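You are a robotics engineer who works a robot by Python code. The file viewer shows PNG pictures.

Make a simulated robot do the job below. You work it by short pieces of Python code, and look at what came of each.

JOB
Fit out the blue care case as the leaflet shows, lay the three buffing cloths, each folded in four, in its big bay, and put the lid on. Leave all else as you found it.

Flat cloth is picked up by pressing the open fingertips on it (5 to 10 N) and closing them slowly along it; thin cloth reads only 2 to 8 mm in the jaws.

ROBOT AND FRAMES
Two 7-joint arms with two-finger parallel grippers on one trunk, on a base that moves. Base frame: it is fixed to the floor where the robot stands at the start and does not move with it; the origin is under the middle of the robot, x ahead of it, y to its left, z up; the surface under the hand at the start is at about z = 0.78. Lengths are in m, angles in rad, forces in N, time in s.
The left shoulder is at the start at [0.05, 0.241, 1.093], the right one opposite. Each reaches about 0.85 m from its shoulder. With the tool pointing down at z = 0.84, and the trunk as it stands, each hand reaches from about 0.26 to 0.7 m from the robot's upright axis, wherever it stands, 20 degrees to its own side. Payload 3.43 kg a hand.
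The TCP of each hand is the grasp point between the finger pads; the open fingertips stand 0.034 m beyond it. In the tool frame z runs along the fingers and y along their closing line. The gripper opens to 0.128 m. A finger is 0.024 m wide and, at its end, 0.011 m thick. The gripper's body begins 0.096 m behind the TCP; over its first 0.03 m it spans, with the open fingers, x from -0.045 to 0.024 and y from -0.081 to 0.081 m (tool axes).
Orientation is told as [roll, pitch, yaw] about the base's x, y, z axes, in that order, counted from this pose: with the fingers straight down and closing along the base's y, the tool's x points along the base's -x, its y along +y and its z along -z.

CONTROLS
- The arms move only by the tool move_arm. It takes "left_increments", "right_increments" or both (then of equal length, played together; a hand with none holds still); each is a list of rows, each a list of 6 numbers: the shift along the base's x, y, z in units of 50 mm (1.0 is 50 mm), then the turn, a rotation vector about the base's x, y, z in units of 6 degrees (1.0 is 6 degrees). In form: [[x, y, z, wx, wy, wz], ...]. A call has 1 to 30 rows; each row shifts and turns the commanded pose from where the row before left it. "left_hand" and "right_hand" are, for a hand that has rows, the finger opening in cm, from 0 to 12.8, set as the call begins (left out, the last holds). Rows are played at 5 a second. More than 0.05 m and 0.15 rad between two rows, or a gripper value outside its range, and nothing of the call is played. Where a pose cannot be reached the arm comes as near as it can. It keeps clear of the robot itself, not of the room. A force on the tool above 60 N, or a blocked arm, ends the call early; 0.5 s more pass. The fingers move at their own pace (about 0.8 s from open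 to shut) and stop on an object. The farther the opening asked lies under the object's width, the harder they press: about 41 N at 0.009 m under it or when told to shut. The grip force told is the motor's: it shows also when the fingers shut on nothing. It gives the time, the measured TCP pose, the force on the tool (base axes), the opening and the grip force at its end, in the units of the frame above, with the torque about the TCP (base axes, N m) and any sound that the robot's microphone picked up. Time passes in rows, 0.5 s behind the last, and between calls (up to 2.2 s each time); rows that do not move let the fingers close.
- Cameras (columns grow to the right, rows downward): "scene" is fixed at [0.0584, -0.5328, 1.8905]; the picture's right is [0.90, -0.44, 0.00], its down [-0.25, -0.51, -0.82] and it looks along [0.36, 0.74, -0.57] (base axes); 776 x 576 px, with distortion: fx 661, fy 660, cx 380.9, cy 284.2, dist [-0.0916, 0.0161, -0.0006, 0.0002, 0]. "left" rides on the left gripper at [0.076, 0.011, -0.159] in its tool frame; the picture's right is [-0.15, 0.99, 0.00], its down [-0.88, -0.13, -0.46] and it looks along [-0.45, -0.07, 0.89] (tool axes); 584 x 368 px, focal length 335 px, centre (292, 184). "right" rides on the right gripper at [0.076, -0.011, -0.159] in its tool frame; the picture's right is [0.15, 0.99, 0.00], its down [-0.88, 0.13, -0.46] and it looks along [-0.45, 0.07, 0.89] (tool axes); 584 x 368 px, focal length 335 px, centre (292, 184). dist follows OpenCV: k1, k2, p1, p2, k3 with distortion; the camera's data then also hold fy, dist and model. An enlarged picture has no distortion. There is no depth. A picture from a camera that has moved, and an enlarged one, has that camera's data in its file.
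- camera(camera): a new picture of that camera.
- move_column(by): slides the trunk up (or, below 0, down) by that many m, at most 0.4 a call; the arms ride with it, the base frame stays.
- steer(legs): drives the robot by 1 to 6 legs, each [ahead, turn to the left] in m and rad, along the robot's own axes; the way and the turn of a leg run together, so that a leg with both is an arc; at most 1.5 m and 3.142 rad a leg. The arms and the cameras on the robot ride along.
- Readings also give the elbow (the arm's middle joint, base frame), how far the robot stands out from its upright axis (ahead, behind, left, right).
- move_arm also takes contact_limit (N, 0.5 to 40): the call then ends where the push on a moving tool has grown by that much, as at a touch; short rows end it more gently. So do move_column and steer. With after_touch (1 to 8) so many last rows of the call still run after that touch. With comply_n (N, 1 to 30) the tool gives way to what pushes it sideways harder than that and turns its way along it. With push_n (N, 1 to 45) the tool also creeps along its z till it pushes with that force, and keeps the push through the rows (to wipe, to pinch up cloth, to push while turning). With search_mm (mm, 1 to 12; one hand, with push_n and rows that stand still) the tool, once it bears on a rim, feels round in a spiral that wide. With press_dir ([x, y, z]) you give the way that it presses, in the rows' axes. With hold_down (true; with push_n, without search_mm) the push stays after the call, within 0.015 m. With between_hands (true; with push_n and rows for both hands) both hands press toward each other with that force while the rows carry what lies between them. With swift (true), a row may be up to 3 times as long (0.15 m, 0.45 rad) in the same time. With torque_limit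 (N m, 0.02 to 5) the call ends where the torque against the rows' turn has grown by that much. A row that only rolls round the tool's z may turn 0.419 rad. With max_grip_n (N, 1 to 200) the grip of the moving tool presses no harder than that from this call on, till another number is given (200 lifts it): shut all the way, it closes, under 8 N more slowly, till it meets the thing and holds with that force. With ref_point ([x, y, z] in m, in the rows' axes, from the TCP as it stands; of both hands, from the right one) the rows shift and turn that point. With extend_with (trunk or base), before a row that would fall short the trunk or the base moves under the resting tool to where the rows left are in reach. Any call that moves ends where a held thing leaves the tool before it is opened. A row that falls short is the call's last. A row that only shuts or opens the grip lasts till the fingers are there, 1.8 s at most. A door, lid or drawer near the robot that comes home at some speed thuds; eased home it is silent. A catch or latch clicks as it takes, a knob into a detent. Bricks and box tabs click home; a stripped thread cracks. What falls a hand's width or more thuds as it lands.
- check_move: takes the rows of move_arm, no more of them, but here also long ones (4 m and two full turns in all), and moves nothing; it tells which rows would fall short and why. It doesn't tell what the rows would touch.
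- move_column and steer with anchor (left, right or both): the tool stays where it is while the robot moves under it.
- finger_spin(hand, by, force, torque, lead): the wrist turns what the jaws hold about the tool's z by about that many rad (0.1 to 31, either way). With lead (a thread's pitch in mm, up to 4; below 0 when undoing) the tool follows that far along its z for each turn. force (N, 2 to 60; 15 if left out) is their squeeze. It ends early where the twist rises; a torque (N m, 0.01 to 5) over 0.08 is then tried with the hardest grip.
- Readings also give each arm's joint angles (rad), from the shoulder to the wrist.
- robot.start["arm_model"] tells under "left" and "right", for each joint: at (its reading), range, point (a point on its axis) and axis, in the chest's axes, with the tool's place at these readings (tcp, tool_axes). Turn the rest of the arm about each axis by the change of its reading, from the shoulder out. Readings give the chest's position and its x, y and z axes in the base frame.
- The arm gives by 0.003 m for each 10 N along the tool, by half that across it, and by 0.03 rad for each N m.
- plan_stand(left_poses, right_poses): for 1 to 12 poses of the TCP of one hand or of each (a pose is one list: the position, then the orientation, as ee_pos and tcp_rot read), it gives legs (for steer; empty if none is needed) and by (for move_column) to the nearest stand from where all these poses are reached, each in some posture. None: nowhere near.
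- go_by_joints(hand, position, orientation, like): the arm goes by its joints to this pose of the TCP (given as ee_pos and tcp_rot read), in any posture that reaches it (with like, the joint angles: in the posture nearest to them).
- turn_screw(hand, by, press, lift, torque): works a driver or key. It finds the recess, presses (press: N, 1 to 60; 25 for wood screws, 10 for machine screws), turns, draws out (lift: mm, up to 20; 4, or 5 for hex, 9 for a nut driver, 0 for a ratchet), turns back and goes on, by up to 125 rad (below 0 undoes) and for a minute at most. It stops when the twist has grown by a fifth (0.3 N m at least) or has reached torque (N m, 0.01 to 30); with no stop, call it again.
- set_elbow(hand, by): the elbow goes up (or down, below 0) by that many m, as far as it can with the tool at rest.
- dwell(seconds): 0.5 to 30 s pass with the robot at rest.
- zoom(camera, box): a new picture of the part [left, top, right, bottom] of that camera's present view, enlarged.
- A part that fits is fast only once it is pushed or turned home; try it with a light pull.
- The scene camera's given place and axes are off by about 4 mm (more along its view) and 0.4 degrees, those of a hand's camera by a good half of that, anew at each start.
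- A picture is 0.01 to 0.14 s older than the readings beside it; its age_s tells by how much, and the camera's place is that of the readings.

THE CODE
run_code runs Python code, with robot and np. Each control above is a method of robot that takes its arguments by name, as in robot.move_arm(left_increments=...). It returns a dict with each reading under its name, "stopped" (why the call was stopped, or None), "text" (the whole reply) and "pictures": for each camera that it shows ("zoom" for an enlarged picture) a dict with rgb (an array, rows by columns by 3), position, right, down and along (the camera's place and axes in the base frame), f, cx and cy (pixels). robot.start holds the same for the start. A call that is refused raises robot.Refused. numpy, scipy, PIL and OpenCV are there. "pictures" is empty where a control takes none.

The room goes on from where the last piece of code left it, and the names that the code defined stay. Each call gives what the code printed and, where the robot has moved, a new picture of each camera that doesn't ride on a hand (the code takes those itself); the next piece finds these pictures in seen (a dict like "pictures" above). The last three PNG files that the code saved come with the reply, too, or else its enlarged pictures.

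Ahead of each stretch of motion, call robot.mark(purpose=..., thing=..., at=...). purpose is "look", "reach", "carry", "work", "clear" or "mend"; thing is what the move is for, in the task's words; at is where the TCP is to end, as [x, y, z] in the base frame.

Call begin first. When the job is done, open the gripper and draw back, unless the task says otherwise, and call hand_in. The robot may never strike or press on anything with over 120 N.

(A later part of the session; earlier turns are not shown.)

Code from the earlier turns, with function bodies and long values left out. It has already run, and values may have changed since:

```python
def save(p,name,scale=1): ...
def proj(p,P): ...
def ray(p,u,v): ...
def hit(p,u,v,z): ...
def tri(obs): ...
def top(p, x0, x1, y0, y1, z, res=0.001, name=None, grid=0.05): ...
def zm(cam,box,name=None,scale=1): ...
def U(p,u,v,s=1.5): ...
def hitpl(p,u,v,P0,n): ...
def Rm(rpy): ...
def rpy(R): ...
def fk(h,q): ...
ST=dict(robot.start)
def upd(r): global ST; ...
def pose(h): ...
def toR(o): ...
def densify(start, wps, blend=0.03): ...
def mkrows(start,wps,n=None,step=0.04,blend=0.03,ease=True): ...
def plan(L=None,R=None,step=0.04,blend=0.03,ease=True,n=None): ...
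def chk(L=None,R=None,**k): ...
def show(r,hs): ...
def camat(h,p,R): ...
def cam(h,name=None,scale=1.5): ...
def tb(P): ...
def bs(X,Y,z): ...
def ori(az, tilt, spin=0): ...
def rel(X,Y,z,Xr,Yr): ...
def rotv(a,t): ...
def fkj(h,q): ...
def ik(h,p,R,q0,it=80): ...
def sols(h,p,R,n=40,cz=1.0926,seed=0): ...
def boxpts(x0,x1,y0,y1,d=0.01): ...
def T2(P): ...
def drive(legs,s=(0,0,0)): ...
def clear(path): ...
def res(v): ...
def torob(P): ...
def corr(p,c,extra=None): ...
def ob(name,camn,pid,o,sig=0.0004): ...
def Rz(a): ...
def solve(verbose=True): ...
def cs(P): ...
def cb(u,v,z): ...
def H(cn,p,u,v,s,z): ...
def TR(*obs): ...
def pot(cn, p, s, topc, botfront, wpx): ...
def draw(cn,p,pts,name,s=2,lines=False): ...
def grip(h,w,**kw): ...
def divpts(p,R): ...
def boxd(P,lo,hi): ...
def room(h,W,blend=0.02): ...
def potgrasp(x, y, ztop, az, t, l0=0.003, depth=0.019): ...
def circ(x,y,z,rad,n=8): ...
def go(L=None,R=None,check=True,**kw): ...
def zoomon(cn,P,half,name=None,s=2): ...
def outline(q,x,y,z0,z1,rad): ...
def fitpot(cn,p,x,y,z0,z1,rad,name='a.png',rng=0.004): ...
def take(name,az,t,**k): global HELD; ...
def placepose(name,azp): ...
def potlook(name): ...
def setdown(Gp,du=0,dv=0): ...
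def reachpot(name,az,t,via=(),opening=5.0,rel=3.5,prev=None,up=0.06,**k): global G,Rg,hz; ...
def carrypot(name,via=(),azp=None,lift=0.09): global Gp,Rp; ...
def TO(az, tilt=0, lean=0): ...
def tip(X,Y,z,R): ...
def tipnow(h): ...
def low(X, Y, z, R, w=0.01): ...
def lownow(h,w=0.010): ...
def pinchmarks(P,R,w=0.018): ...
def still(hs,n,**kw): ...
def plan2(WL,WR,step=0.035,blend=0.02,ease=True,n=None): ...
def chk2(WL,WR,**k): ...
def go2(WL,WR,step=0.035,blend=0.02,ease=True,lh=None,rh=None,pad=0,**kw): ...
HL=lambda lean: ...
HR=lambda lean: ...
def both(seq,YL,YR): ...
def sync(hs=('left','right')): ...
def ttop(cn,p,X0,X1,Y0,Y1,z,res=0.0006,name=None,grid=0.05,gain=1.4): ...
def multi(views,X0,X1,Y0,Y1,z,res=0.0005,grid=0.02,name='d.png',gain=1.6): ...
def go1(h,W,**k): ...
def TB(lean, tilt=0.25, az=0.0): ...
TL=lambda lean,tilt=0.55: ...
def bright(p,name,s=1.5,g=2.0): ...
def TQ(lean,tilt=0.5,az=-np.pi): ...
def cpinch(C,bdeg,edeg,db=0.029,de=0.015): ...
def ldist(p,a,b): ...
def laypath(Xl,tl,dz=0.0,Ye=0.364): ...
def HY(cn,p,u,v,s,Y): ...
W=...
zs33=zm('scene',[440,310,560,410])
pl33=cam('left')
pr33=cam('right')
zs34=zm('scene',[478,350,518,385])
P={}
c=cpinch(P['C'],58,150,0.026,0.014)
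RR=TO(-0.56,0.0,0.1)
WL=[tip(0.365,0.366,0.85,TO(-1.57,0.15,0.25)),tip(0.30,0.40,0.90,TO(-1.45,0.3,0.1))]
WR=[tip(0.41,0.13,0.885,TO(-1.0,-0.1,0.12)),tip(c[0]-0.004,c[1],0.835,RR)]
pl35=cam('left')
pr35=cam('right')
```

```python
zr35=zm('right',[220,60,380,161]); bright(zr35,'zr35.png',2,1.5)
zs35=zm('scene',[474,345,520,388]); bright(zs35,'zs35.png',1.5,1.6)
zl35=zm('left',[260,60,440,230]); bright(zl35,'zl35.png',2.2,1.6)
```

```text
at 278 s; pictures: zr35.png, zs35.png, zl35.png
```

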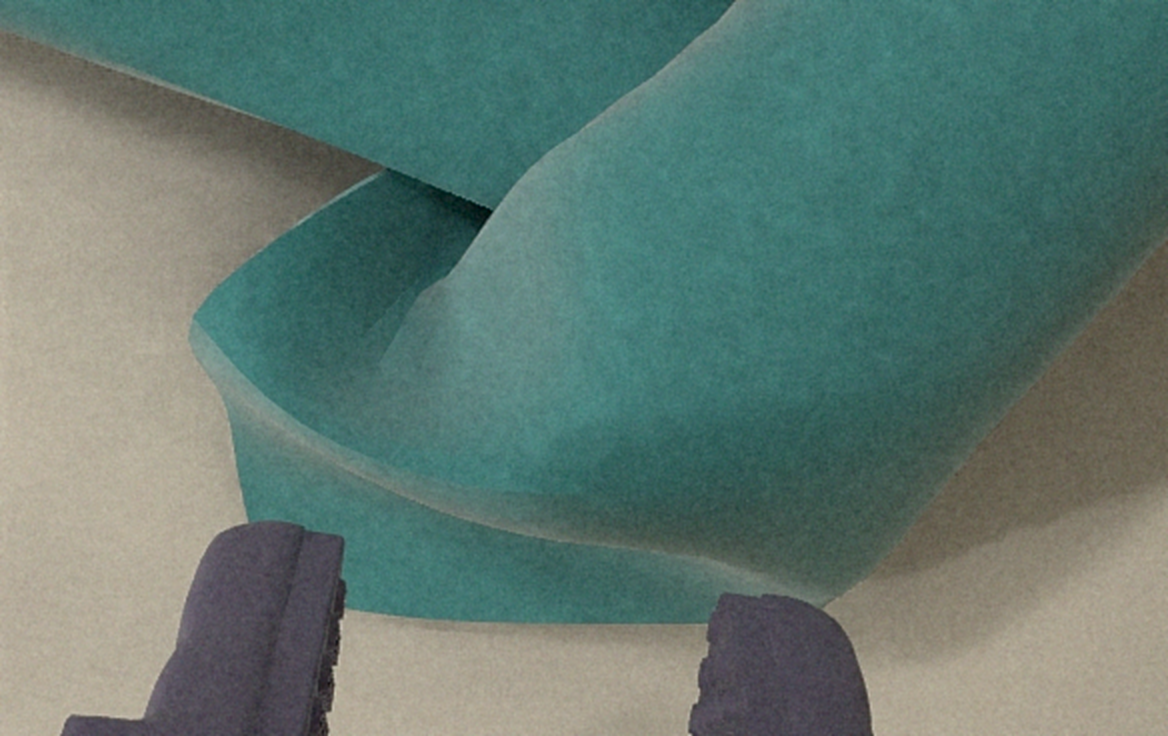

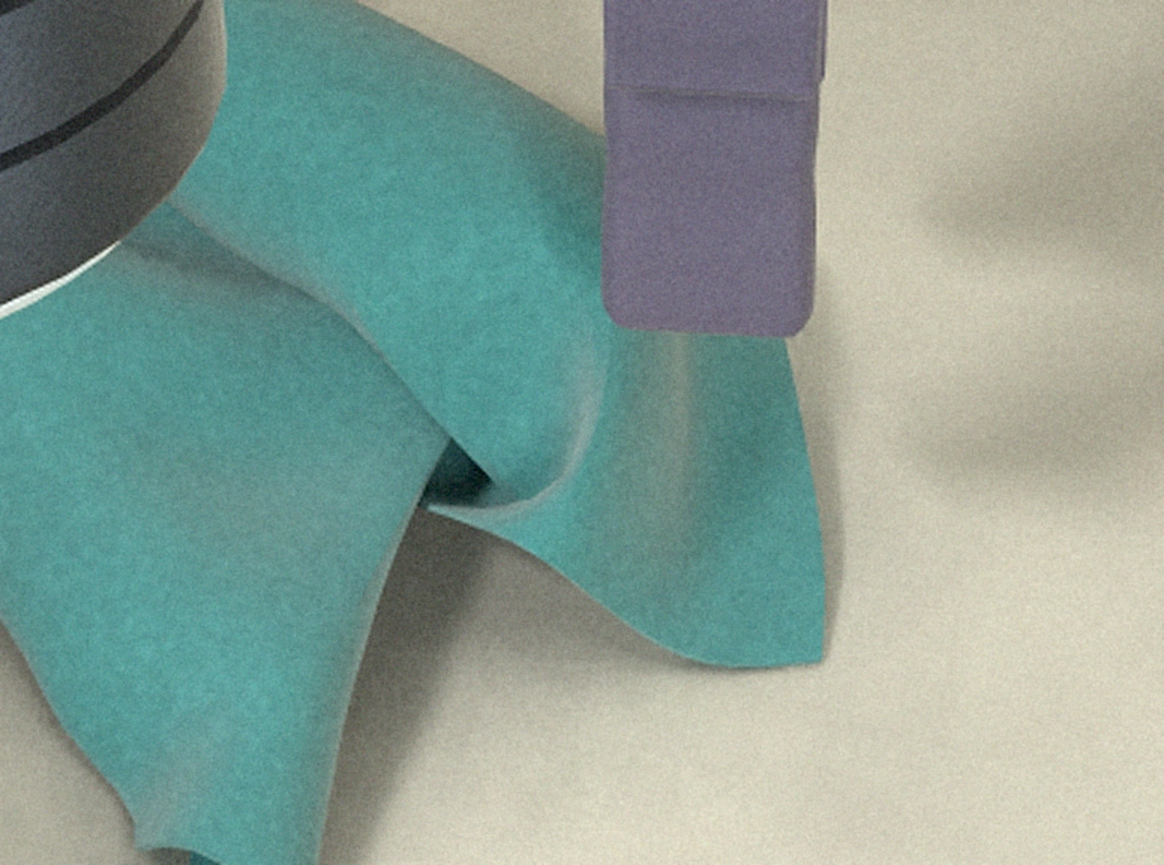

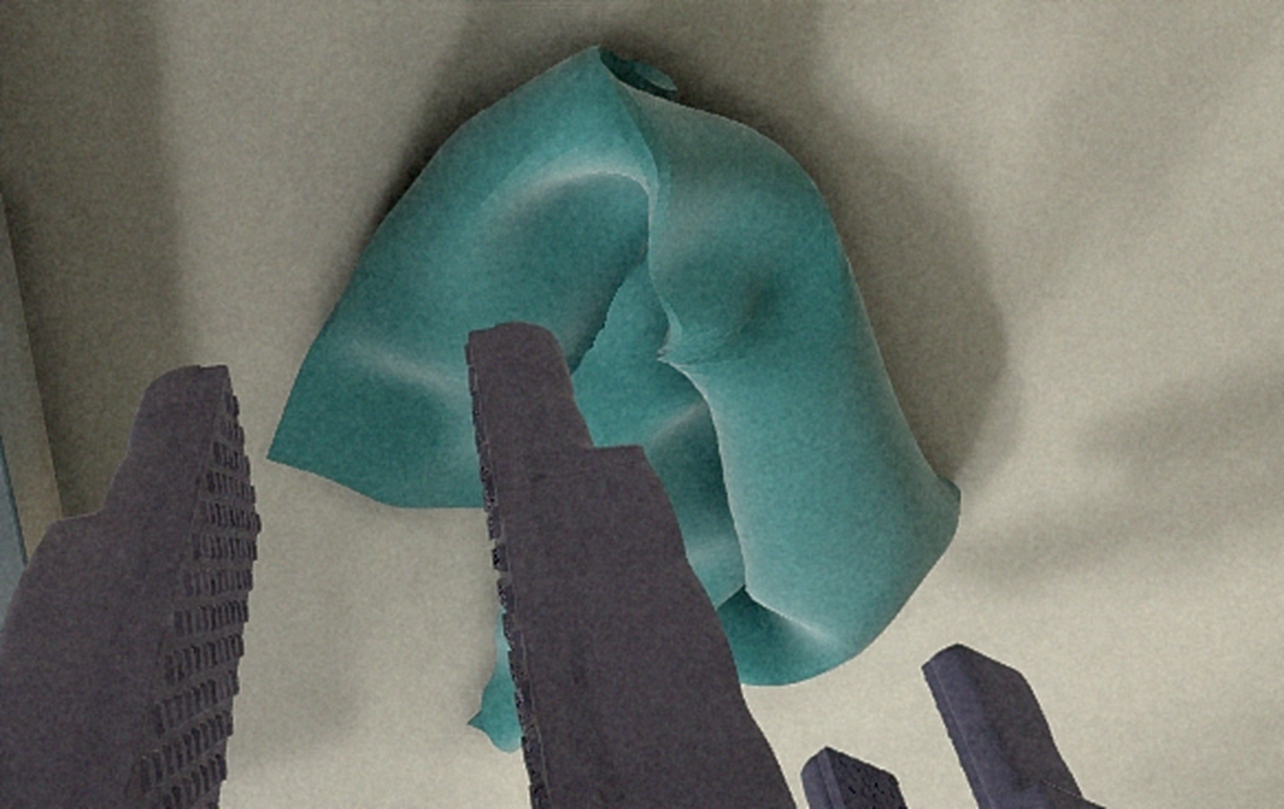

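```python
print('ridge tip',tb(TR(('right',zr35,192,320,2),('scene',zs35,428,508,1.5))[0]))
print('far end',tb(TR(('right',zr35,825,605,2),('left',zl35,958,490,2.2))[0]))
for (u,v) in [(228,410),(245,520),(350,610),(480,622),(700,624)]: print(np.round(tb(H('right',zr35,u,v,2,0.782)),4))
print('C',tb(H('scene',zs35,822,661,1.5,0.781)))
for (u,v) in [(300,430),(450,505),(650,548)]: print('sil',[np.round(tb(H('right',zr35,u,v,2,z))[:2],4).tolist() for z in (0.795,0.805,0.815)])
```

```text
ridge tip [0.4021 0.23   0.8079]
far end [0.4687 0.2691 0.7843]
[0.425  0.2209 0.782 ]
[0.4365 0.217  0.782 ]
[0.4503 0.2225 0.782 ]
[0.4574 0.2346 0.782 ]
[0.4674 0.2561 0.782 ]
C [0.4437 0.2127 0.781 ]
sil [[0.4255, 0.2293], [0.4222, 0.2315], [0.4188, 0.2336]]
sil [[0.4386, 0.2393], [0.4347, 0.241], [0.4307, 0.2427]]
sil [[0.4511, 0.2557], [0.4466, 0.2566], [0.442, 0.2575]]
at 278 s; pictures: none, as the robot has not moved
```

```python
c=cpinch((0.4437,0.2127),61,151,0.025,0.009); print(c)
RR=TO(-0.506,0.1,0.0)
W=[tip(c[0]+0.004,c[1]-0.002,0.812,RR),tip(c[0],c[1],0.7845,RR)]
print(chk(R=W))
robot.mark(purpose='mend',thing='teal buffing cloth',at=list(map(float,W[-1][0])))
r=go(R=W,step=0.02)
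pr36=cam('right'); bright(pr36,'pr36.png',2,1.6)
r=still(['right'],4,push_n=7,press_dir=[0,0,-1])
r=still(['right'],7,push_n=7,press_dir=[0,0,-1],right_hand=0,max_grip_n=7.5)
pr37=cam('right'); bright(pr37,'pr37.png',2,1.6)
zs37=zm('scene',[474,345,520,388]); bright(zs37,'zs37.png',1.5,1.6)
```

```text
[0.4479 0.2389]
every row is in reach
t=279.7 stop=None
 r p=[0.8717, 0.4197, 0.8182] o=[0.0, -0.098, -0.595] F=[0.0, 1.1, 0.1] T=[-0.17, 0.07, 0.07] w=0.0302 g=0.1 el=[0.6, 0.274, 1.092] q=[1.57, -0.03, -1.79, 0.7, -1.49, 1.4, -1.9] 
  chest [0.259, 0.5156, 1.0961] ["right joints allow a turn about the tool's z of: [4.887, -1.047]", 'stops so far: 1']
t=280.6 stop=None
 r p=[0.8716, 0.4198, 0.8163] o=[0.0, -0.099, -0.597] F=[0.4, 0.2, 7.4] T=[-0.05, 0.27, 0.13] w=0.0302 g=0.0 el=[0.6, 0.275, 1.09] q=[1.57, -0.03, -1.79, 0.69, -1.5, 1.4, -1.91] 
  chest [0.2585, 0.5157, 1.0962] ["right joints allow a turn about the tool's z of: [4.887, -1.047]", 'stops so far: 1']
{'right': array([0.4421, 0.2419, 0.7818])}
t=284.9 stop=None
 r p=[0.8722, 0.4205, 0.8164] o=[0.005, -0.101, -0.599] F=[0.8, 1.2, 9.0] T=[0.04, 0.36, 0.1] w=0.0 g=32.1 el=[0.6, 0.274, 1.09] q=[1.57, -0.03, -1.79, 0.69, -1.5, 1.39, -1.9] 
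  chest [0.2584, 0.5158, 1.0961] ["right joints allow a turn about the tool's z of: [4.887, -1.047]", 'stops so far: 1']
{'right': array([0.4427, 0.2429, 0.7819])}
at 285 s; pictures: scene, pr36.png, pr37.png, zs37.png
```

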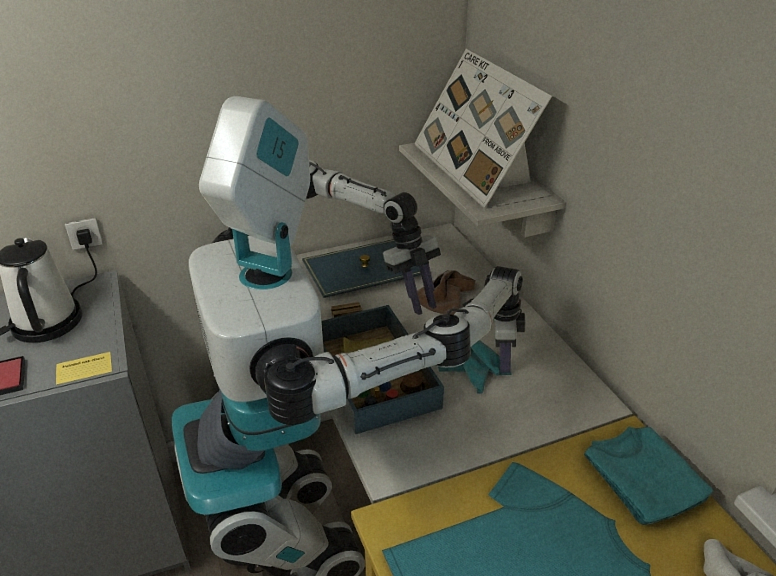

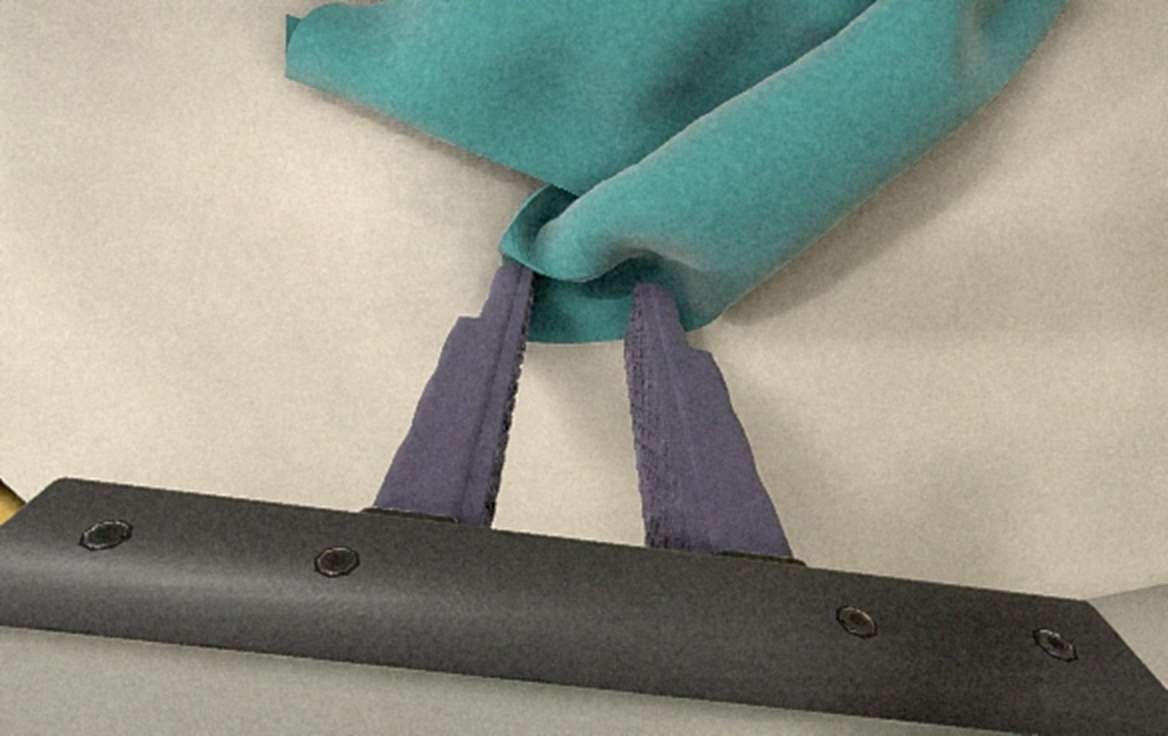

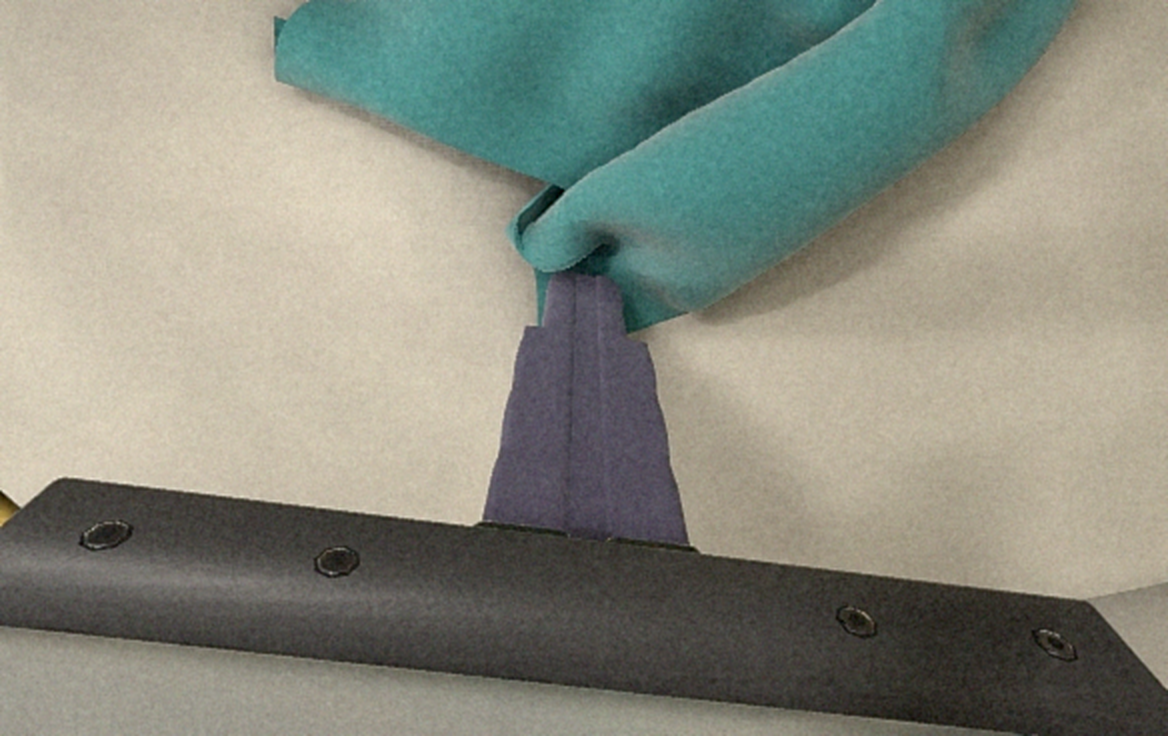

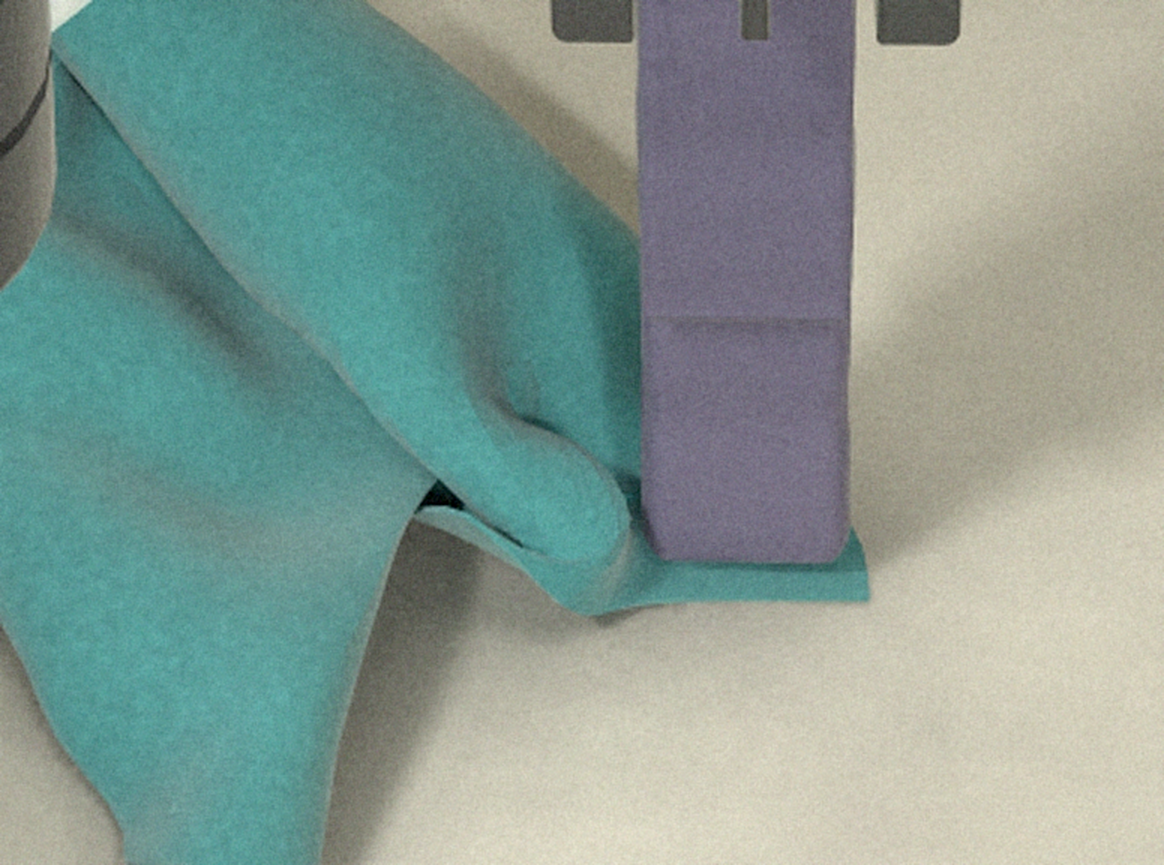

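```python
t=tipnow('right'); print(t, tb(H('scene',zs37,868,600,1.5,0.781)))
b=np.array([np.cos(np.radians(61)),np.sin(np.radians(61))])
RR=TO(-0.506,0.04,0.0)
W=[tip(t[0]+0.003,t[1]-0.002,0.812,RR),tip(t[0]+0.012*b[0]+0.003,t[1]+0.012*b[1]-0.002,0.818,RR)]
print(chk(R=W+[tip(t[0]+0.012*b[0],t[1]+0.012*b[1],0.778,RR)]))
```

```text
[0.4485 0.2396 0.7826] [0.4546 0.2201 0.781 ]
every row is in reach
at 285 s; pictures: scene
```

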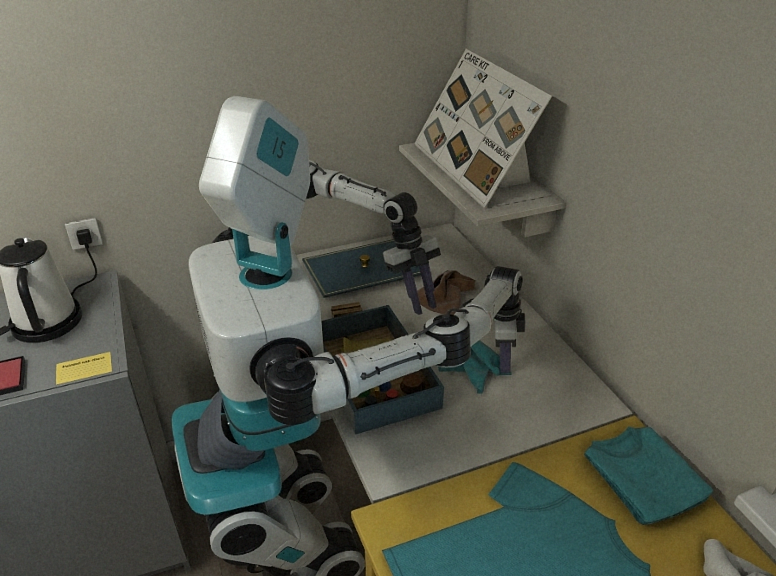

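```python
d=bs(t[0]+0.008,t[1]-0.05,0.78)-bs(t[0],t[1],0.78)
rows=[[float(d[0]/5/0.05),float(d[1]/5/0.05),0,0,0,0]]*5
robot.mark(purpose='mend',thing='teal buffing cloth',at=list(map(float,pose('right')[0]+d)))
r=robot.move_arm(right_increments=rows,push_n=4,press_dir=[0,0,-1]); ST.update(r); print(r['stopped'],r['right_wrist_force'],tipnow('right'))
sync(['right'])
zs38=zm('scene',[474,350,530,400]); bright(zs38,'zs38.png',1.5,1.6)
pr38=cam('right'); bright(pr38,'pr38.png',2,1.6)
```

```text
None [-0.3, 2.8, 4.6] [0.456  0.1903 0.7827]
at 286 s; pictures: scene, zs38.png, pr38.png
```

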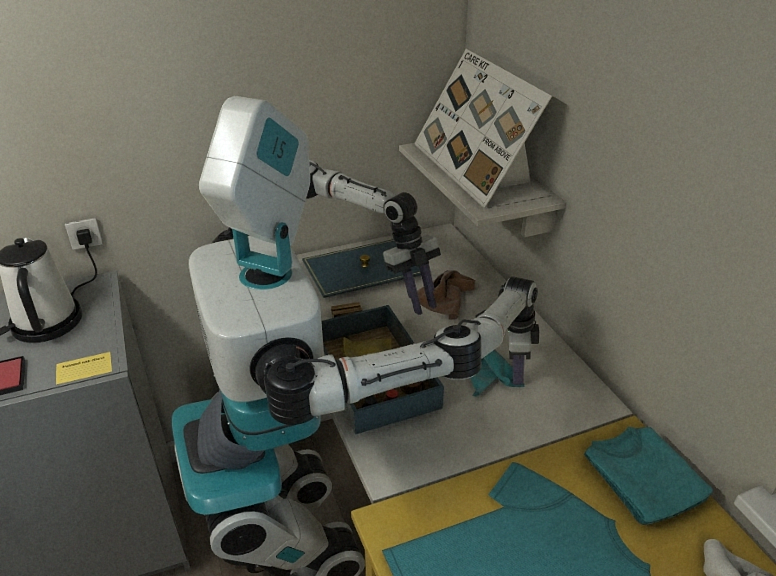

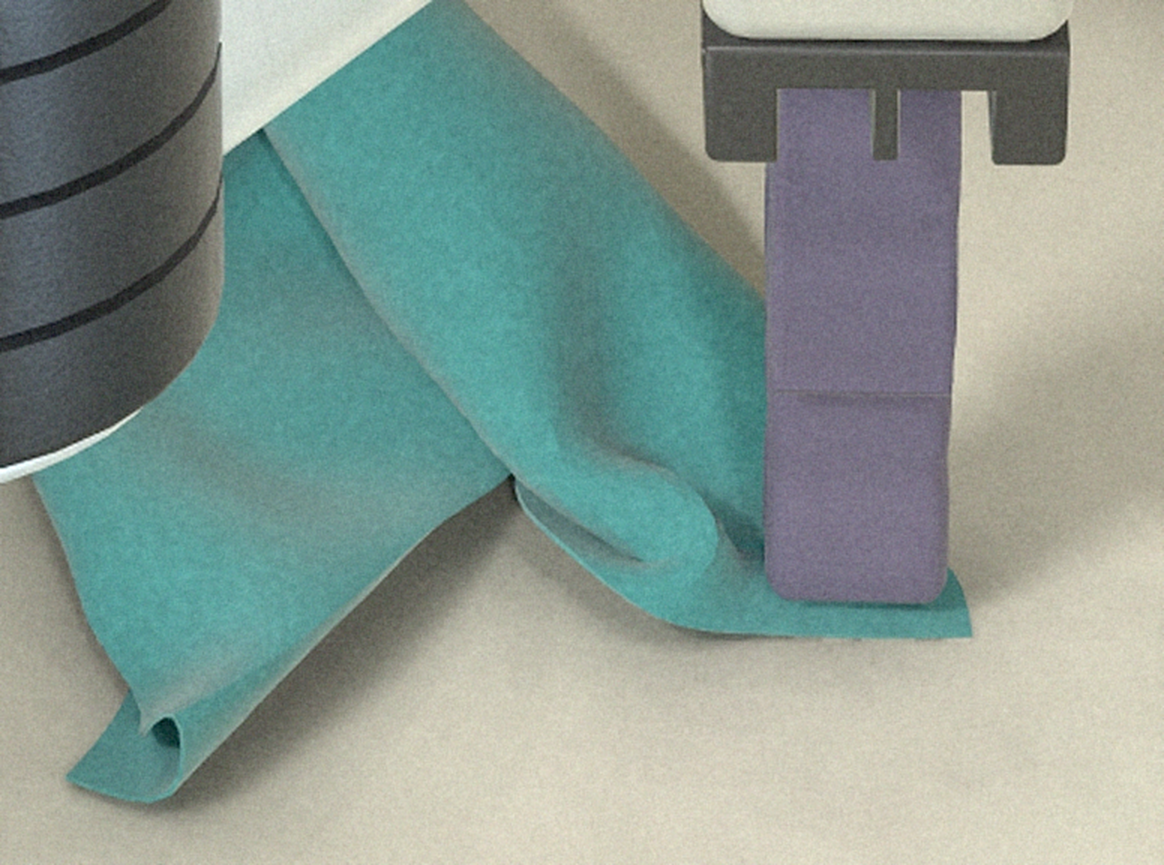

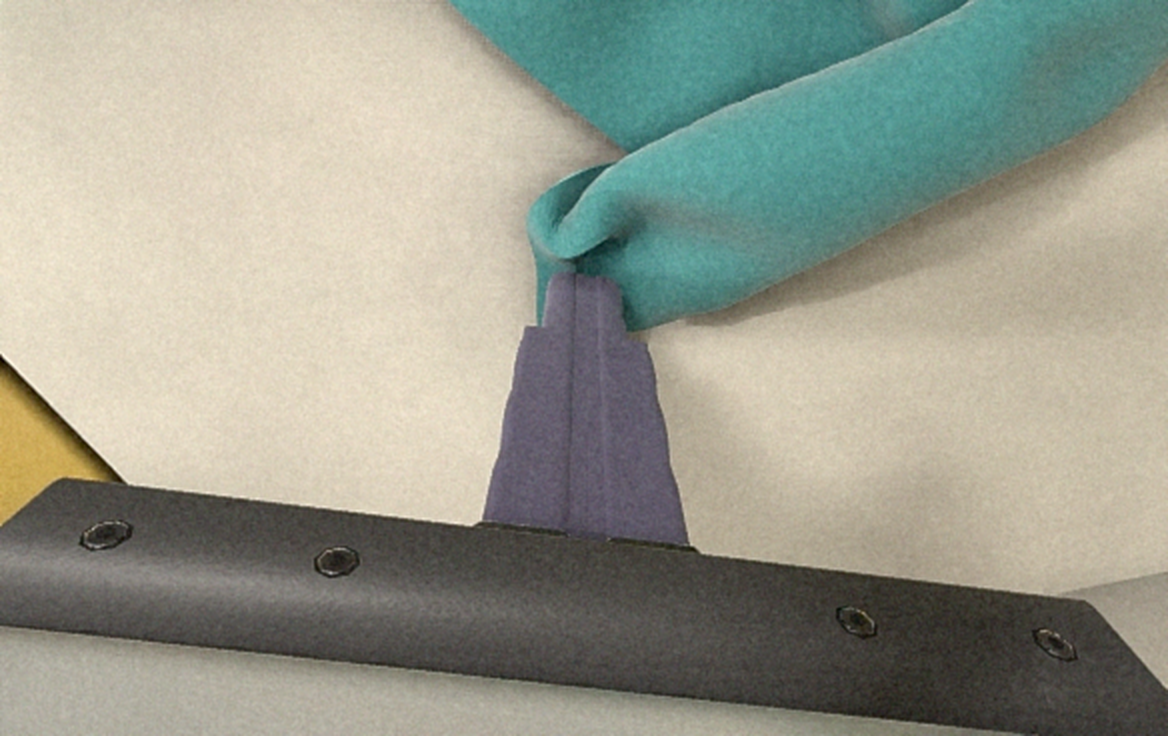

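```python
t=tipnow('right')
RR=TO(-0.506,0.04,0.0)
W=[tip(t[0]+0.002,t[1],0.808,RR),tip(t[0]+0.013*b[0]+0.002,t[1]+0.013*b[1]-0.001,0.815,RR)]
robot.mark(purpose='mend',thing='teal buffing cloth',at=list(map(float,W[-1][0])))
r=go(R=W[:1],step=0.03); r=go(R=W[1:],rh=4.0,step=0.008,max_grip_n=30)
zs39=zm('scene',[486,350,542,400]); bright(zs39,'zs39.png',1.5,1.6)
zr39=zm('right',[220,90,380,191]); bright(zr39,'zr39.png',2,1.5)
print(tipnow('right'))
```

```text
t=286.9 stop=None
 r p=[0.8786, 0.3681, 0.8393] o=[-0.005, -0.035, -0.597] F=[0.8, 1.2, -0.7] T=[-0.25, 0.1, -0.11] w=0.0 g=31.8 el=[0.599, 0.25, 1.099] q=[1.59, 0.05, -1.75, 0.63, -1.44, 1.47, -2.05] 
  chest [0.2591, 0.5157, 1.096] ["right joints allow a turn about the tool's z of: [5.061, -0.873]", 'stops so far: 1']
t=288.1 stop=None
 r p=[0.8859, 0.3787, 0.8465] o=[-0.003, -0.044, -0.597] F=[0.3, 0.6, -1.0] T=[-0.24, -0.02, -0.02] w=0.04 g=0.0 el=[0.6, 0.271, 1.1] q=[1.6, -0.02, -1.75, 0.53, -1.44, 1.48, -2.09] 
  chest [0.2591, 0.5155, 1.0961] ["right joints allow a turn about the tool's z of: [5.061, -0.873]", 'stops so far: 1']
[0.464  0.1998 0.8125]
at 288 s; pictures: scene, zs39.png, zr39.png
```

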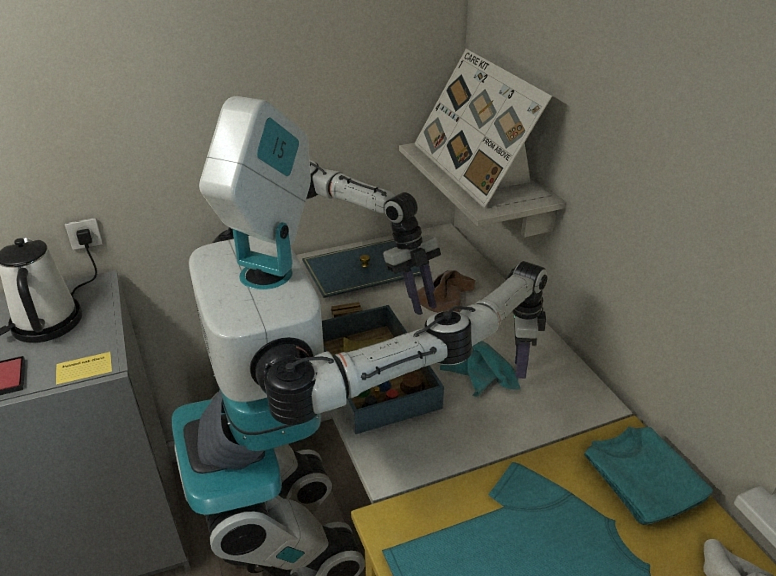

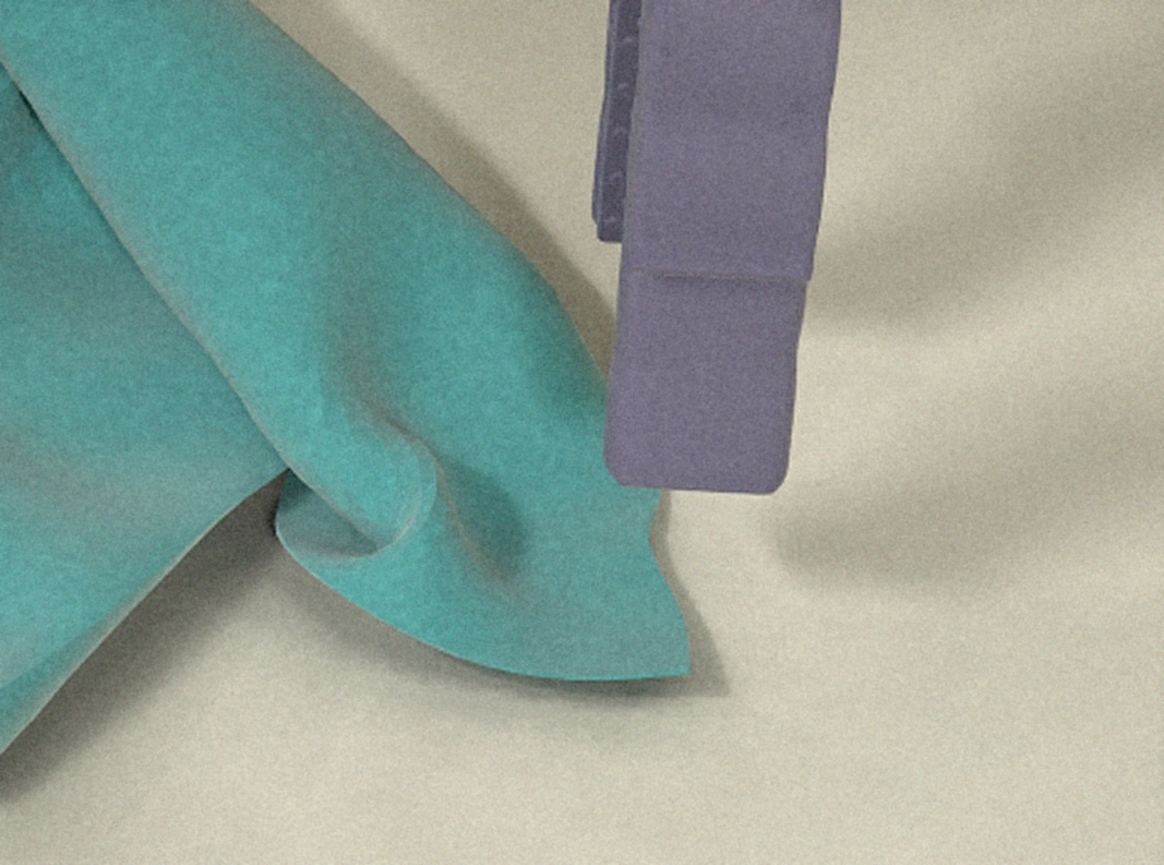

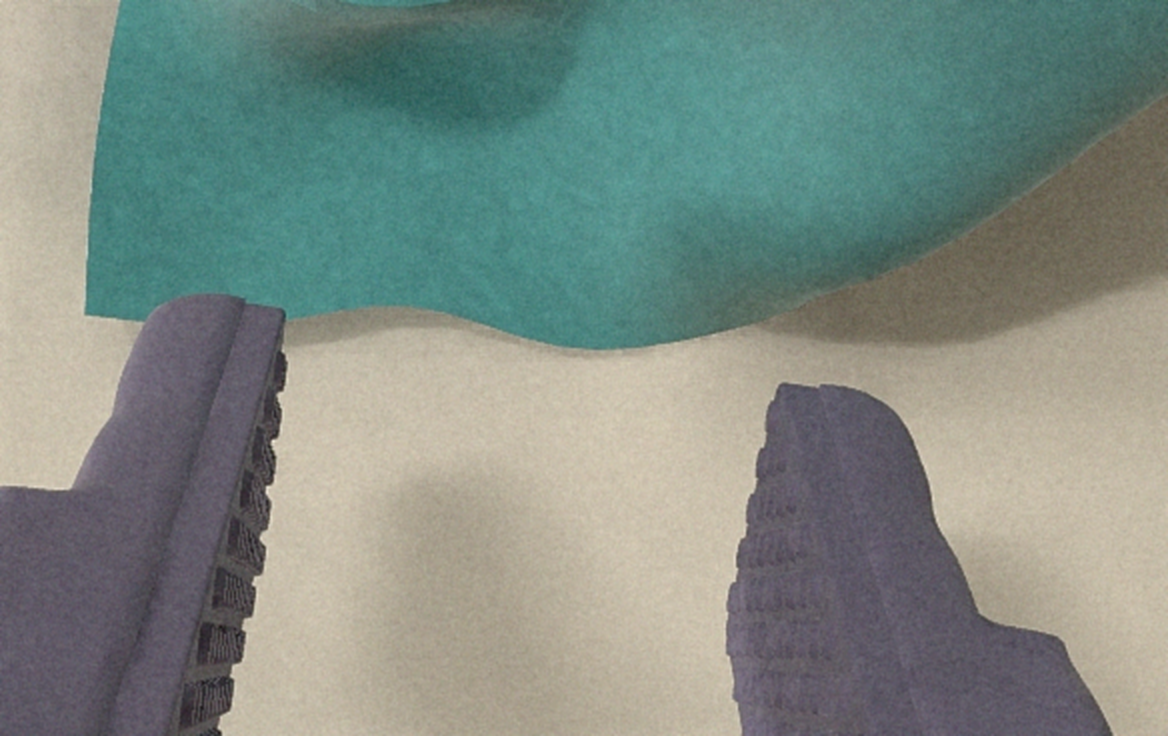

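```python
C=tb(TR(('right',zr39,86,316,2),('scene',zs39,690,674,1.5))[0]); print(C)
for (u,v,z) in [(120,0,C[2]),(250,320,C[2]),(400,307,C[2]+0.002),(600,350,0.781),(760,320,0.782)]:
    p=tb(H('right',zr39,u,v,2,z)); d=p-C; print(np.round(p,4),np.round(np.degrees(np.arctan2(d[1],d[0])),1),np.round(np.linalg.norm(d[:2]),4))
```

```text
[0.4462 0.1641 0.7857]
[0.421  0.1795 0.7857] 148.6 0.0296
[0.4523 0.1782 0.7857] 66.9 0.0154
[0.4553 0.1923 0.7877] 72.2 0.0296
[0.4682 0.2075 0.781 ] 63.1 0.0486
[0.4703 0.2229 0.782 ] 67.8 0.0635
at 288 s; pictures: none, as the robot has not moved
```

```python
c=cpinch(C,64,152,0.029,0.015); print(c)
RR=TO(-0.46,0.04,0.0)
W=[tip(c[0]+0.002,c[1],0.803,RR),tip(c[0],c[1],0.784,RR)]
robot.mark(purpose='mend',thing='teal buffing cloth',at=list(map(float,W[-1][0])))
r=go(R=W,step=0.015,blend=0.005)
r=still(['right'],4,push_n=7,press_dir=[0,0,-1])
r=still(['right'],7,push_n=7,press_dir=[0,0,-1],right_hand=0,max_grip_n=7.5)
pr40=cam('right'); bright(pr40,'pr40.png',2,1.6)
zs40=zm('scene',[440,325,550,410]); bright(zs40,'zs40.png',1.5,1.6)
```

```text
[0.4457 0.1972]
t=289.1 stop=None
 r p=[0.8672, 0.3764, 0.816] o=[-0.005, -0.037, -0.551] F=[-0.1, 0.5, 1.8] T=[-0.02, -0.03, -0.05] w=0.04 g=0.2 el=[0.598, 0.239, 1.09] q=[1.56, 0.09, -1.77, 0.74, -1.47, 1.42, -2.02] 
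  chest [0.259, 0.5156, 1.0961] ["right joints allow a turn about the tool's z of: [5.061, -0.873]", 'stops so far: 1']
t=290.1 stop=None
 r p=[0.8673, 0.3764, 0.8157] o=[-0.002, -0.037, -0.552] F=[-0.3, 0.5, 6.8] T=[-0.04, 0.07, -0.06] w=0.04 g=0.1 el=[0.598, 0.239, 1.09] q=[1.56, 0.09, -1.77, 0.74, -1.46, 1.42, -2.02] 
  chest [0.2586, 0.5157, 1.0961] ["right joints allow a turn about the tool's z of: [5.061, -0.873]", 'stops so far: 1']
{'right': array([0.4433, 0.1972, 0.7816])}
t=294.2 stop=None
 r p=[0.8676, 0.3765, 0.8158] o=[-0.002, -0.042, -0.55] F=[-0.6, 0.7, 7.2] T=[-0.2, 0.15, -0.06] w=0.0022 g=15.7 el=[0.598, 0.239, 1.09] q=[1.56, 0.09, -1.77, 0.74, -1.47, 1.42, -2.02] 
  chest [0.2584, 0.5157, 1.0961] ["right joints allow a turn about the tool's z of: [5.061, -0.873]", 'stops so far: 1']
{'right': array([0.4434, 0.1974, 0.7817])}
at 294 s; pictures: scene, pr40.png, zs40.png
```

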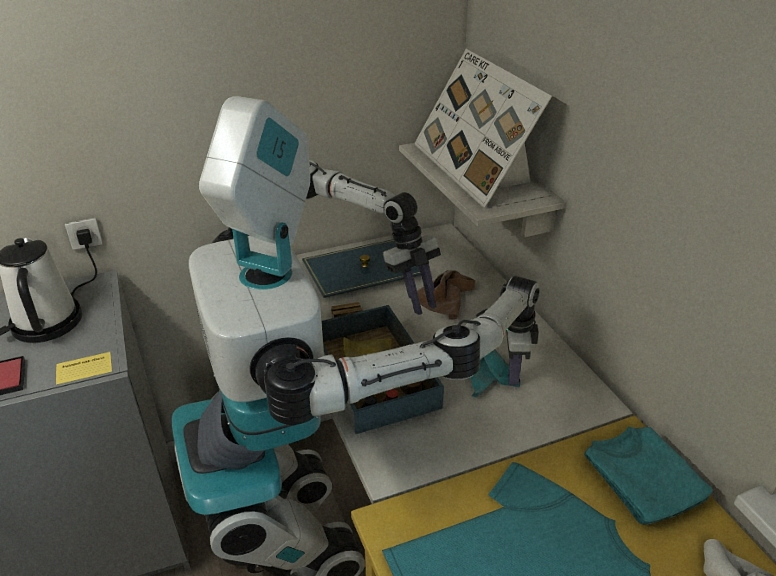

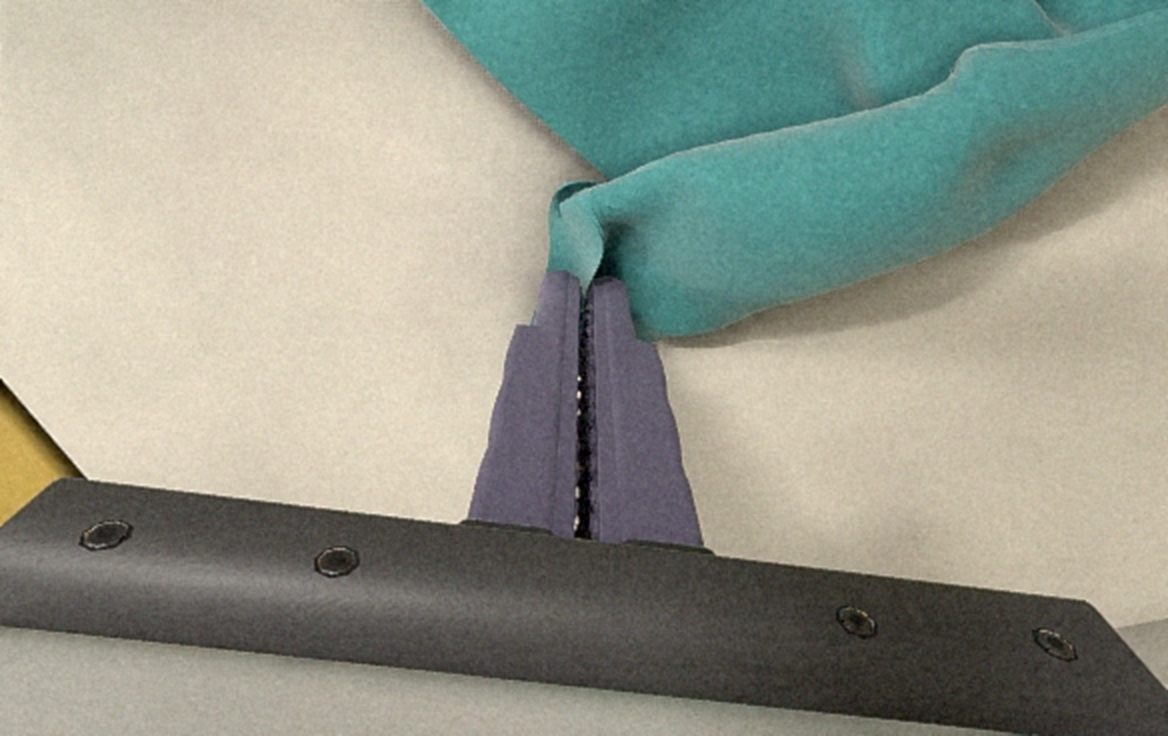

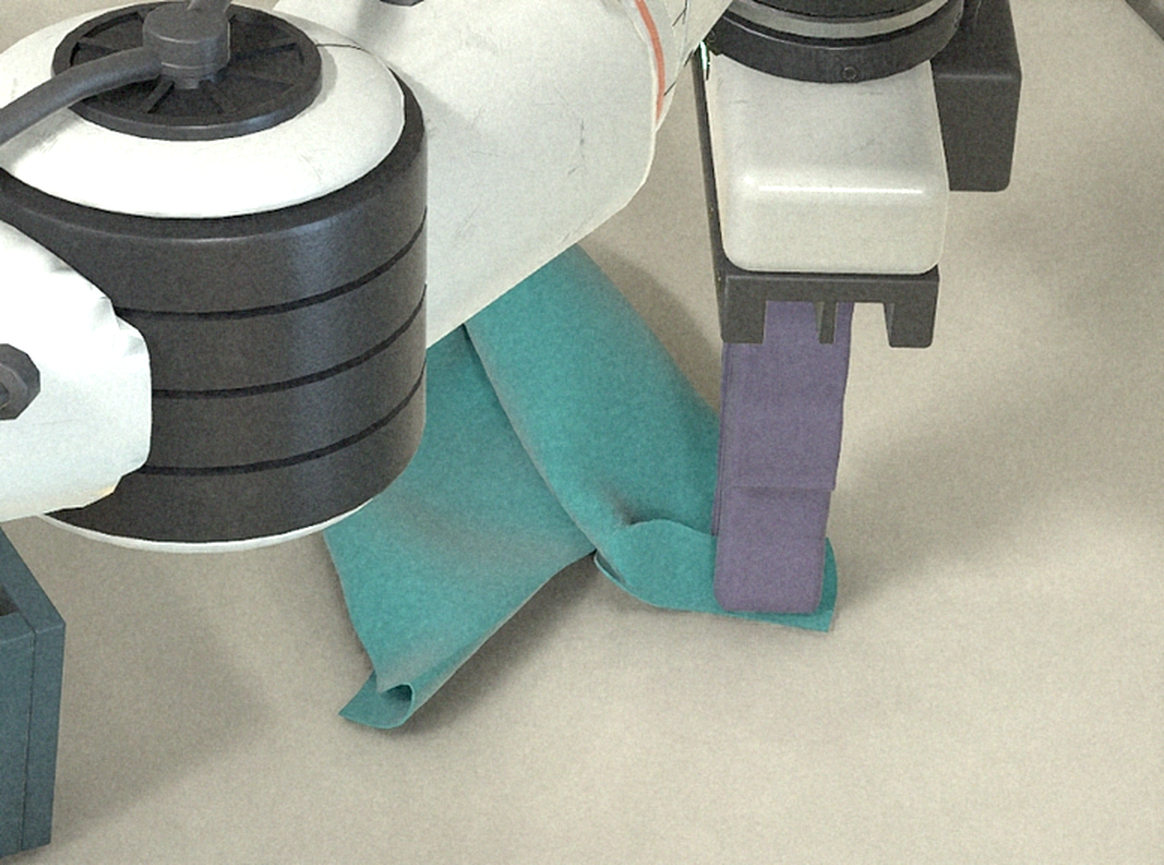

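```python
WR=[tip(0.446,0.19,0.82,TO(-0.5,0.04,0)),tip(0.458,0.13,0.885,TO(-0.7,0.0,0.1)),tip(0.47,0.015,0.875,TO(-0.95,-0.05,0.12))]
WL=[tip(0.31,0.37,0.90,TO(-1.35,0.25,0.05)),tip(0.345,0.255,0.89,TO(-1.0,0.12,0))]
print(chk(L=WL,R=WR))
robot.mark(purpose='mend',thing='teal buffing cloth',at=list(map(float,WR[-1][0])))
r=go(L=WL,R=WR,lh=3.8,rh=0,max_grip_n=30,step=0.025)
sync(['right'])
pl41=cam('left'); bright(pl41,'pl41.png',2,1.6)
pr41=cam('right'); bright(pr41,'pr41.png',2,1.6)
```

```text
every row is in reach
t=296.9 stop=None
 l p=[0.7712, 0.4465, 0.9234] o=[0.004, -0.12, -1.087] F=[2.2, 4.2, -2.6] T=[-0.65, 0.27, 0.15] w=0.0378 g=0.0 el=[0.632, 0.744, 1.162] q=[1.8, 0.12, -1.7, 1.26, 1.8, -1.42, 0.12]
 r p=[0.8735, 0.1923, 0.9048] o=[0.096, -0.017, -1.039] F=[0.7, 0.9, -0.4] T=[-0.26, 0.13, 0.12] w=0.0022 g=24.0 el=[0.558, 0.119, 1.13] q=[1.7, 0.5, -1.71, 0.87, -1.43, 1.5, -1.82] 
  chest [0.2592, 0.5158, 1.0952] ["left joints allow a turn about the tool's z of: [3.142, -2.967]", "right joints allow a turn about the tool's z of: [4.887, -1.047]", 'stops so far: 1']
at 297 s; pictures: scene, pl41.png, pr41.png
```

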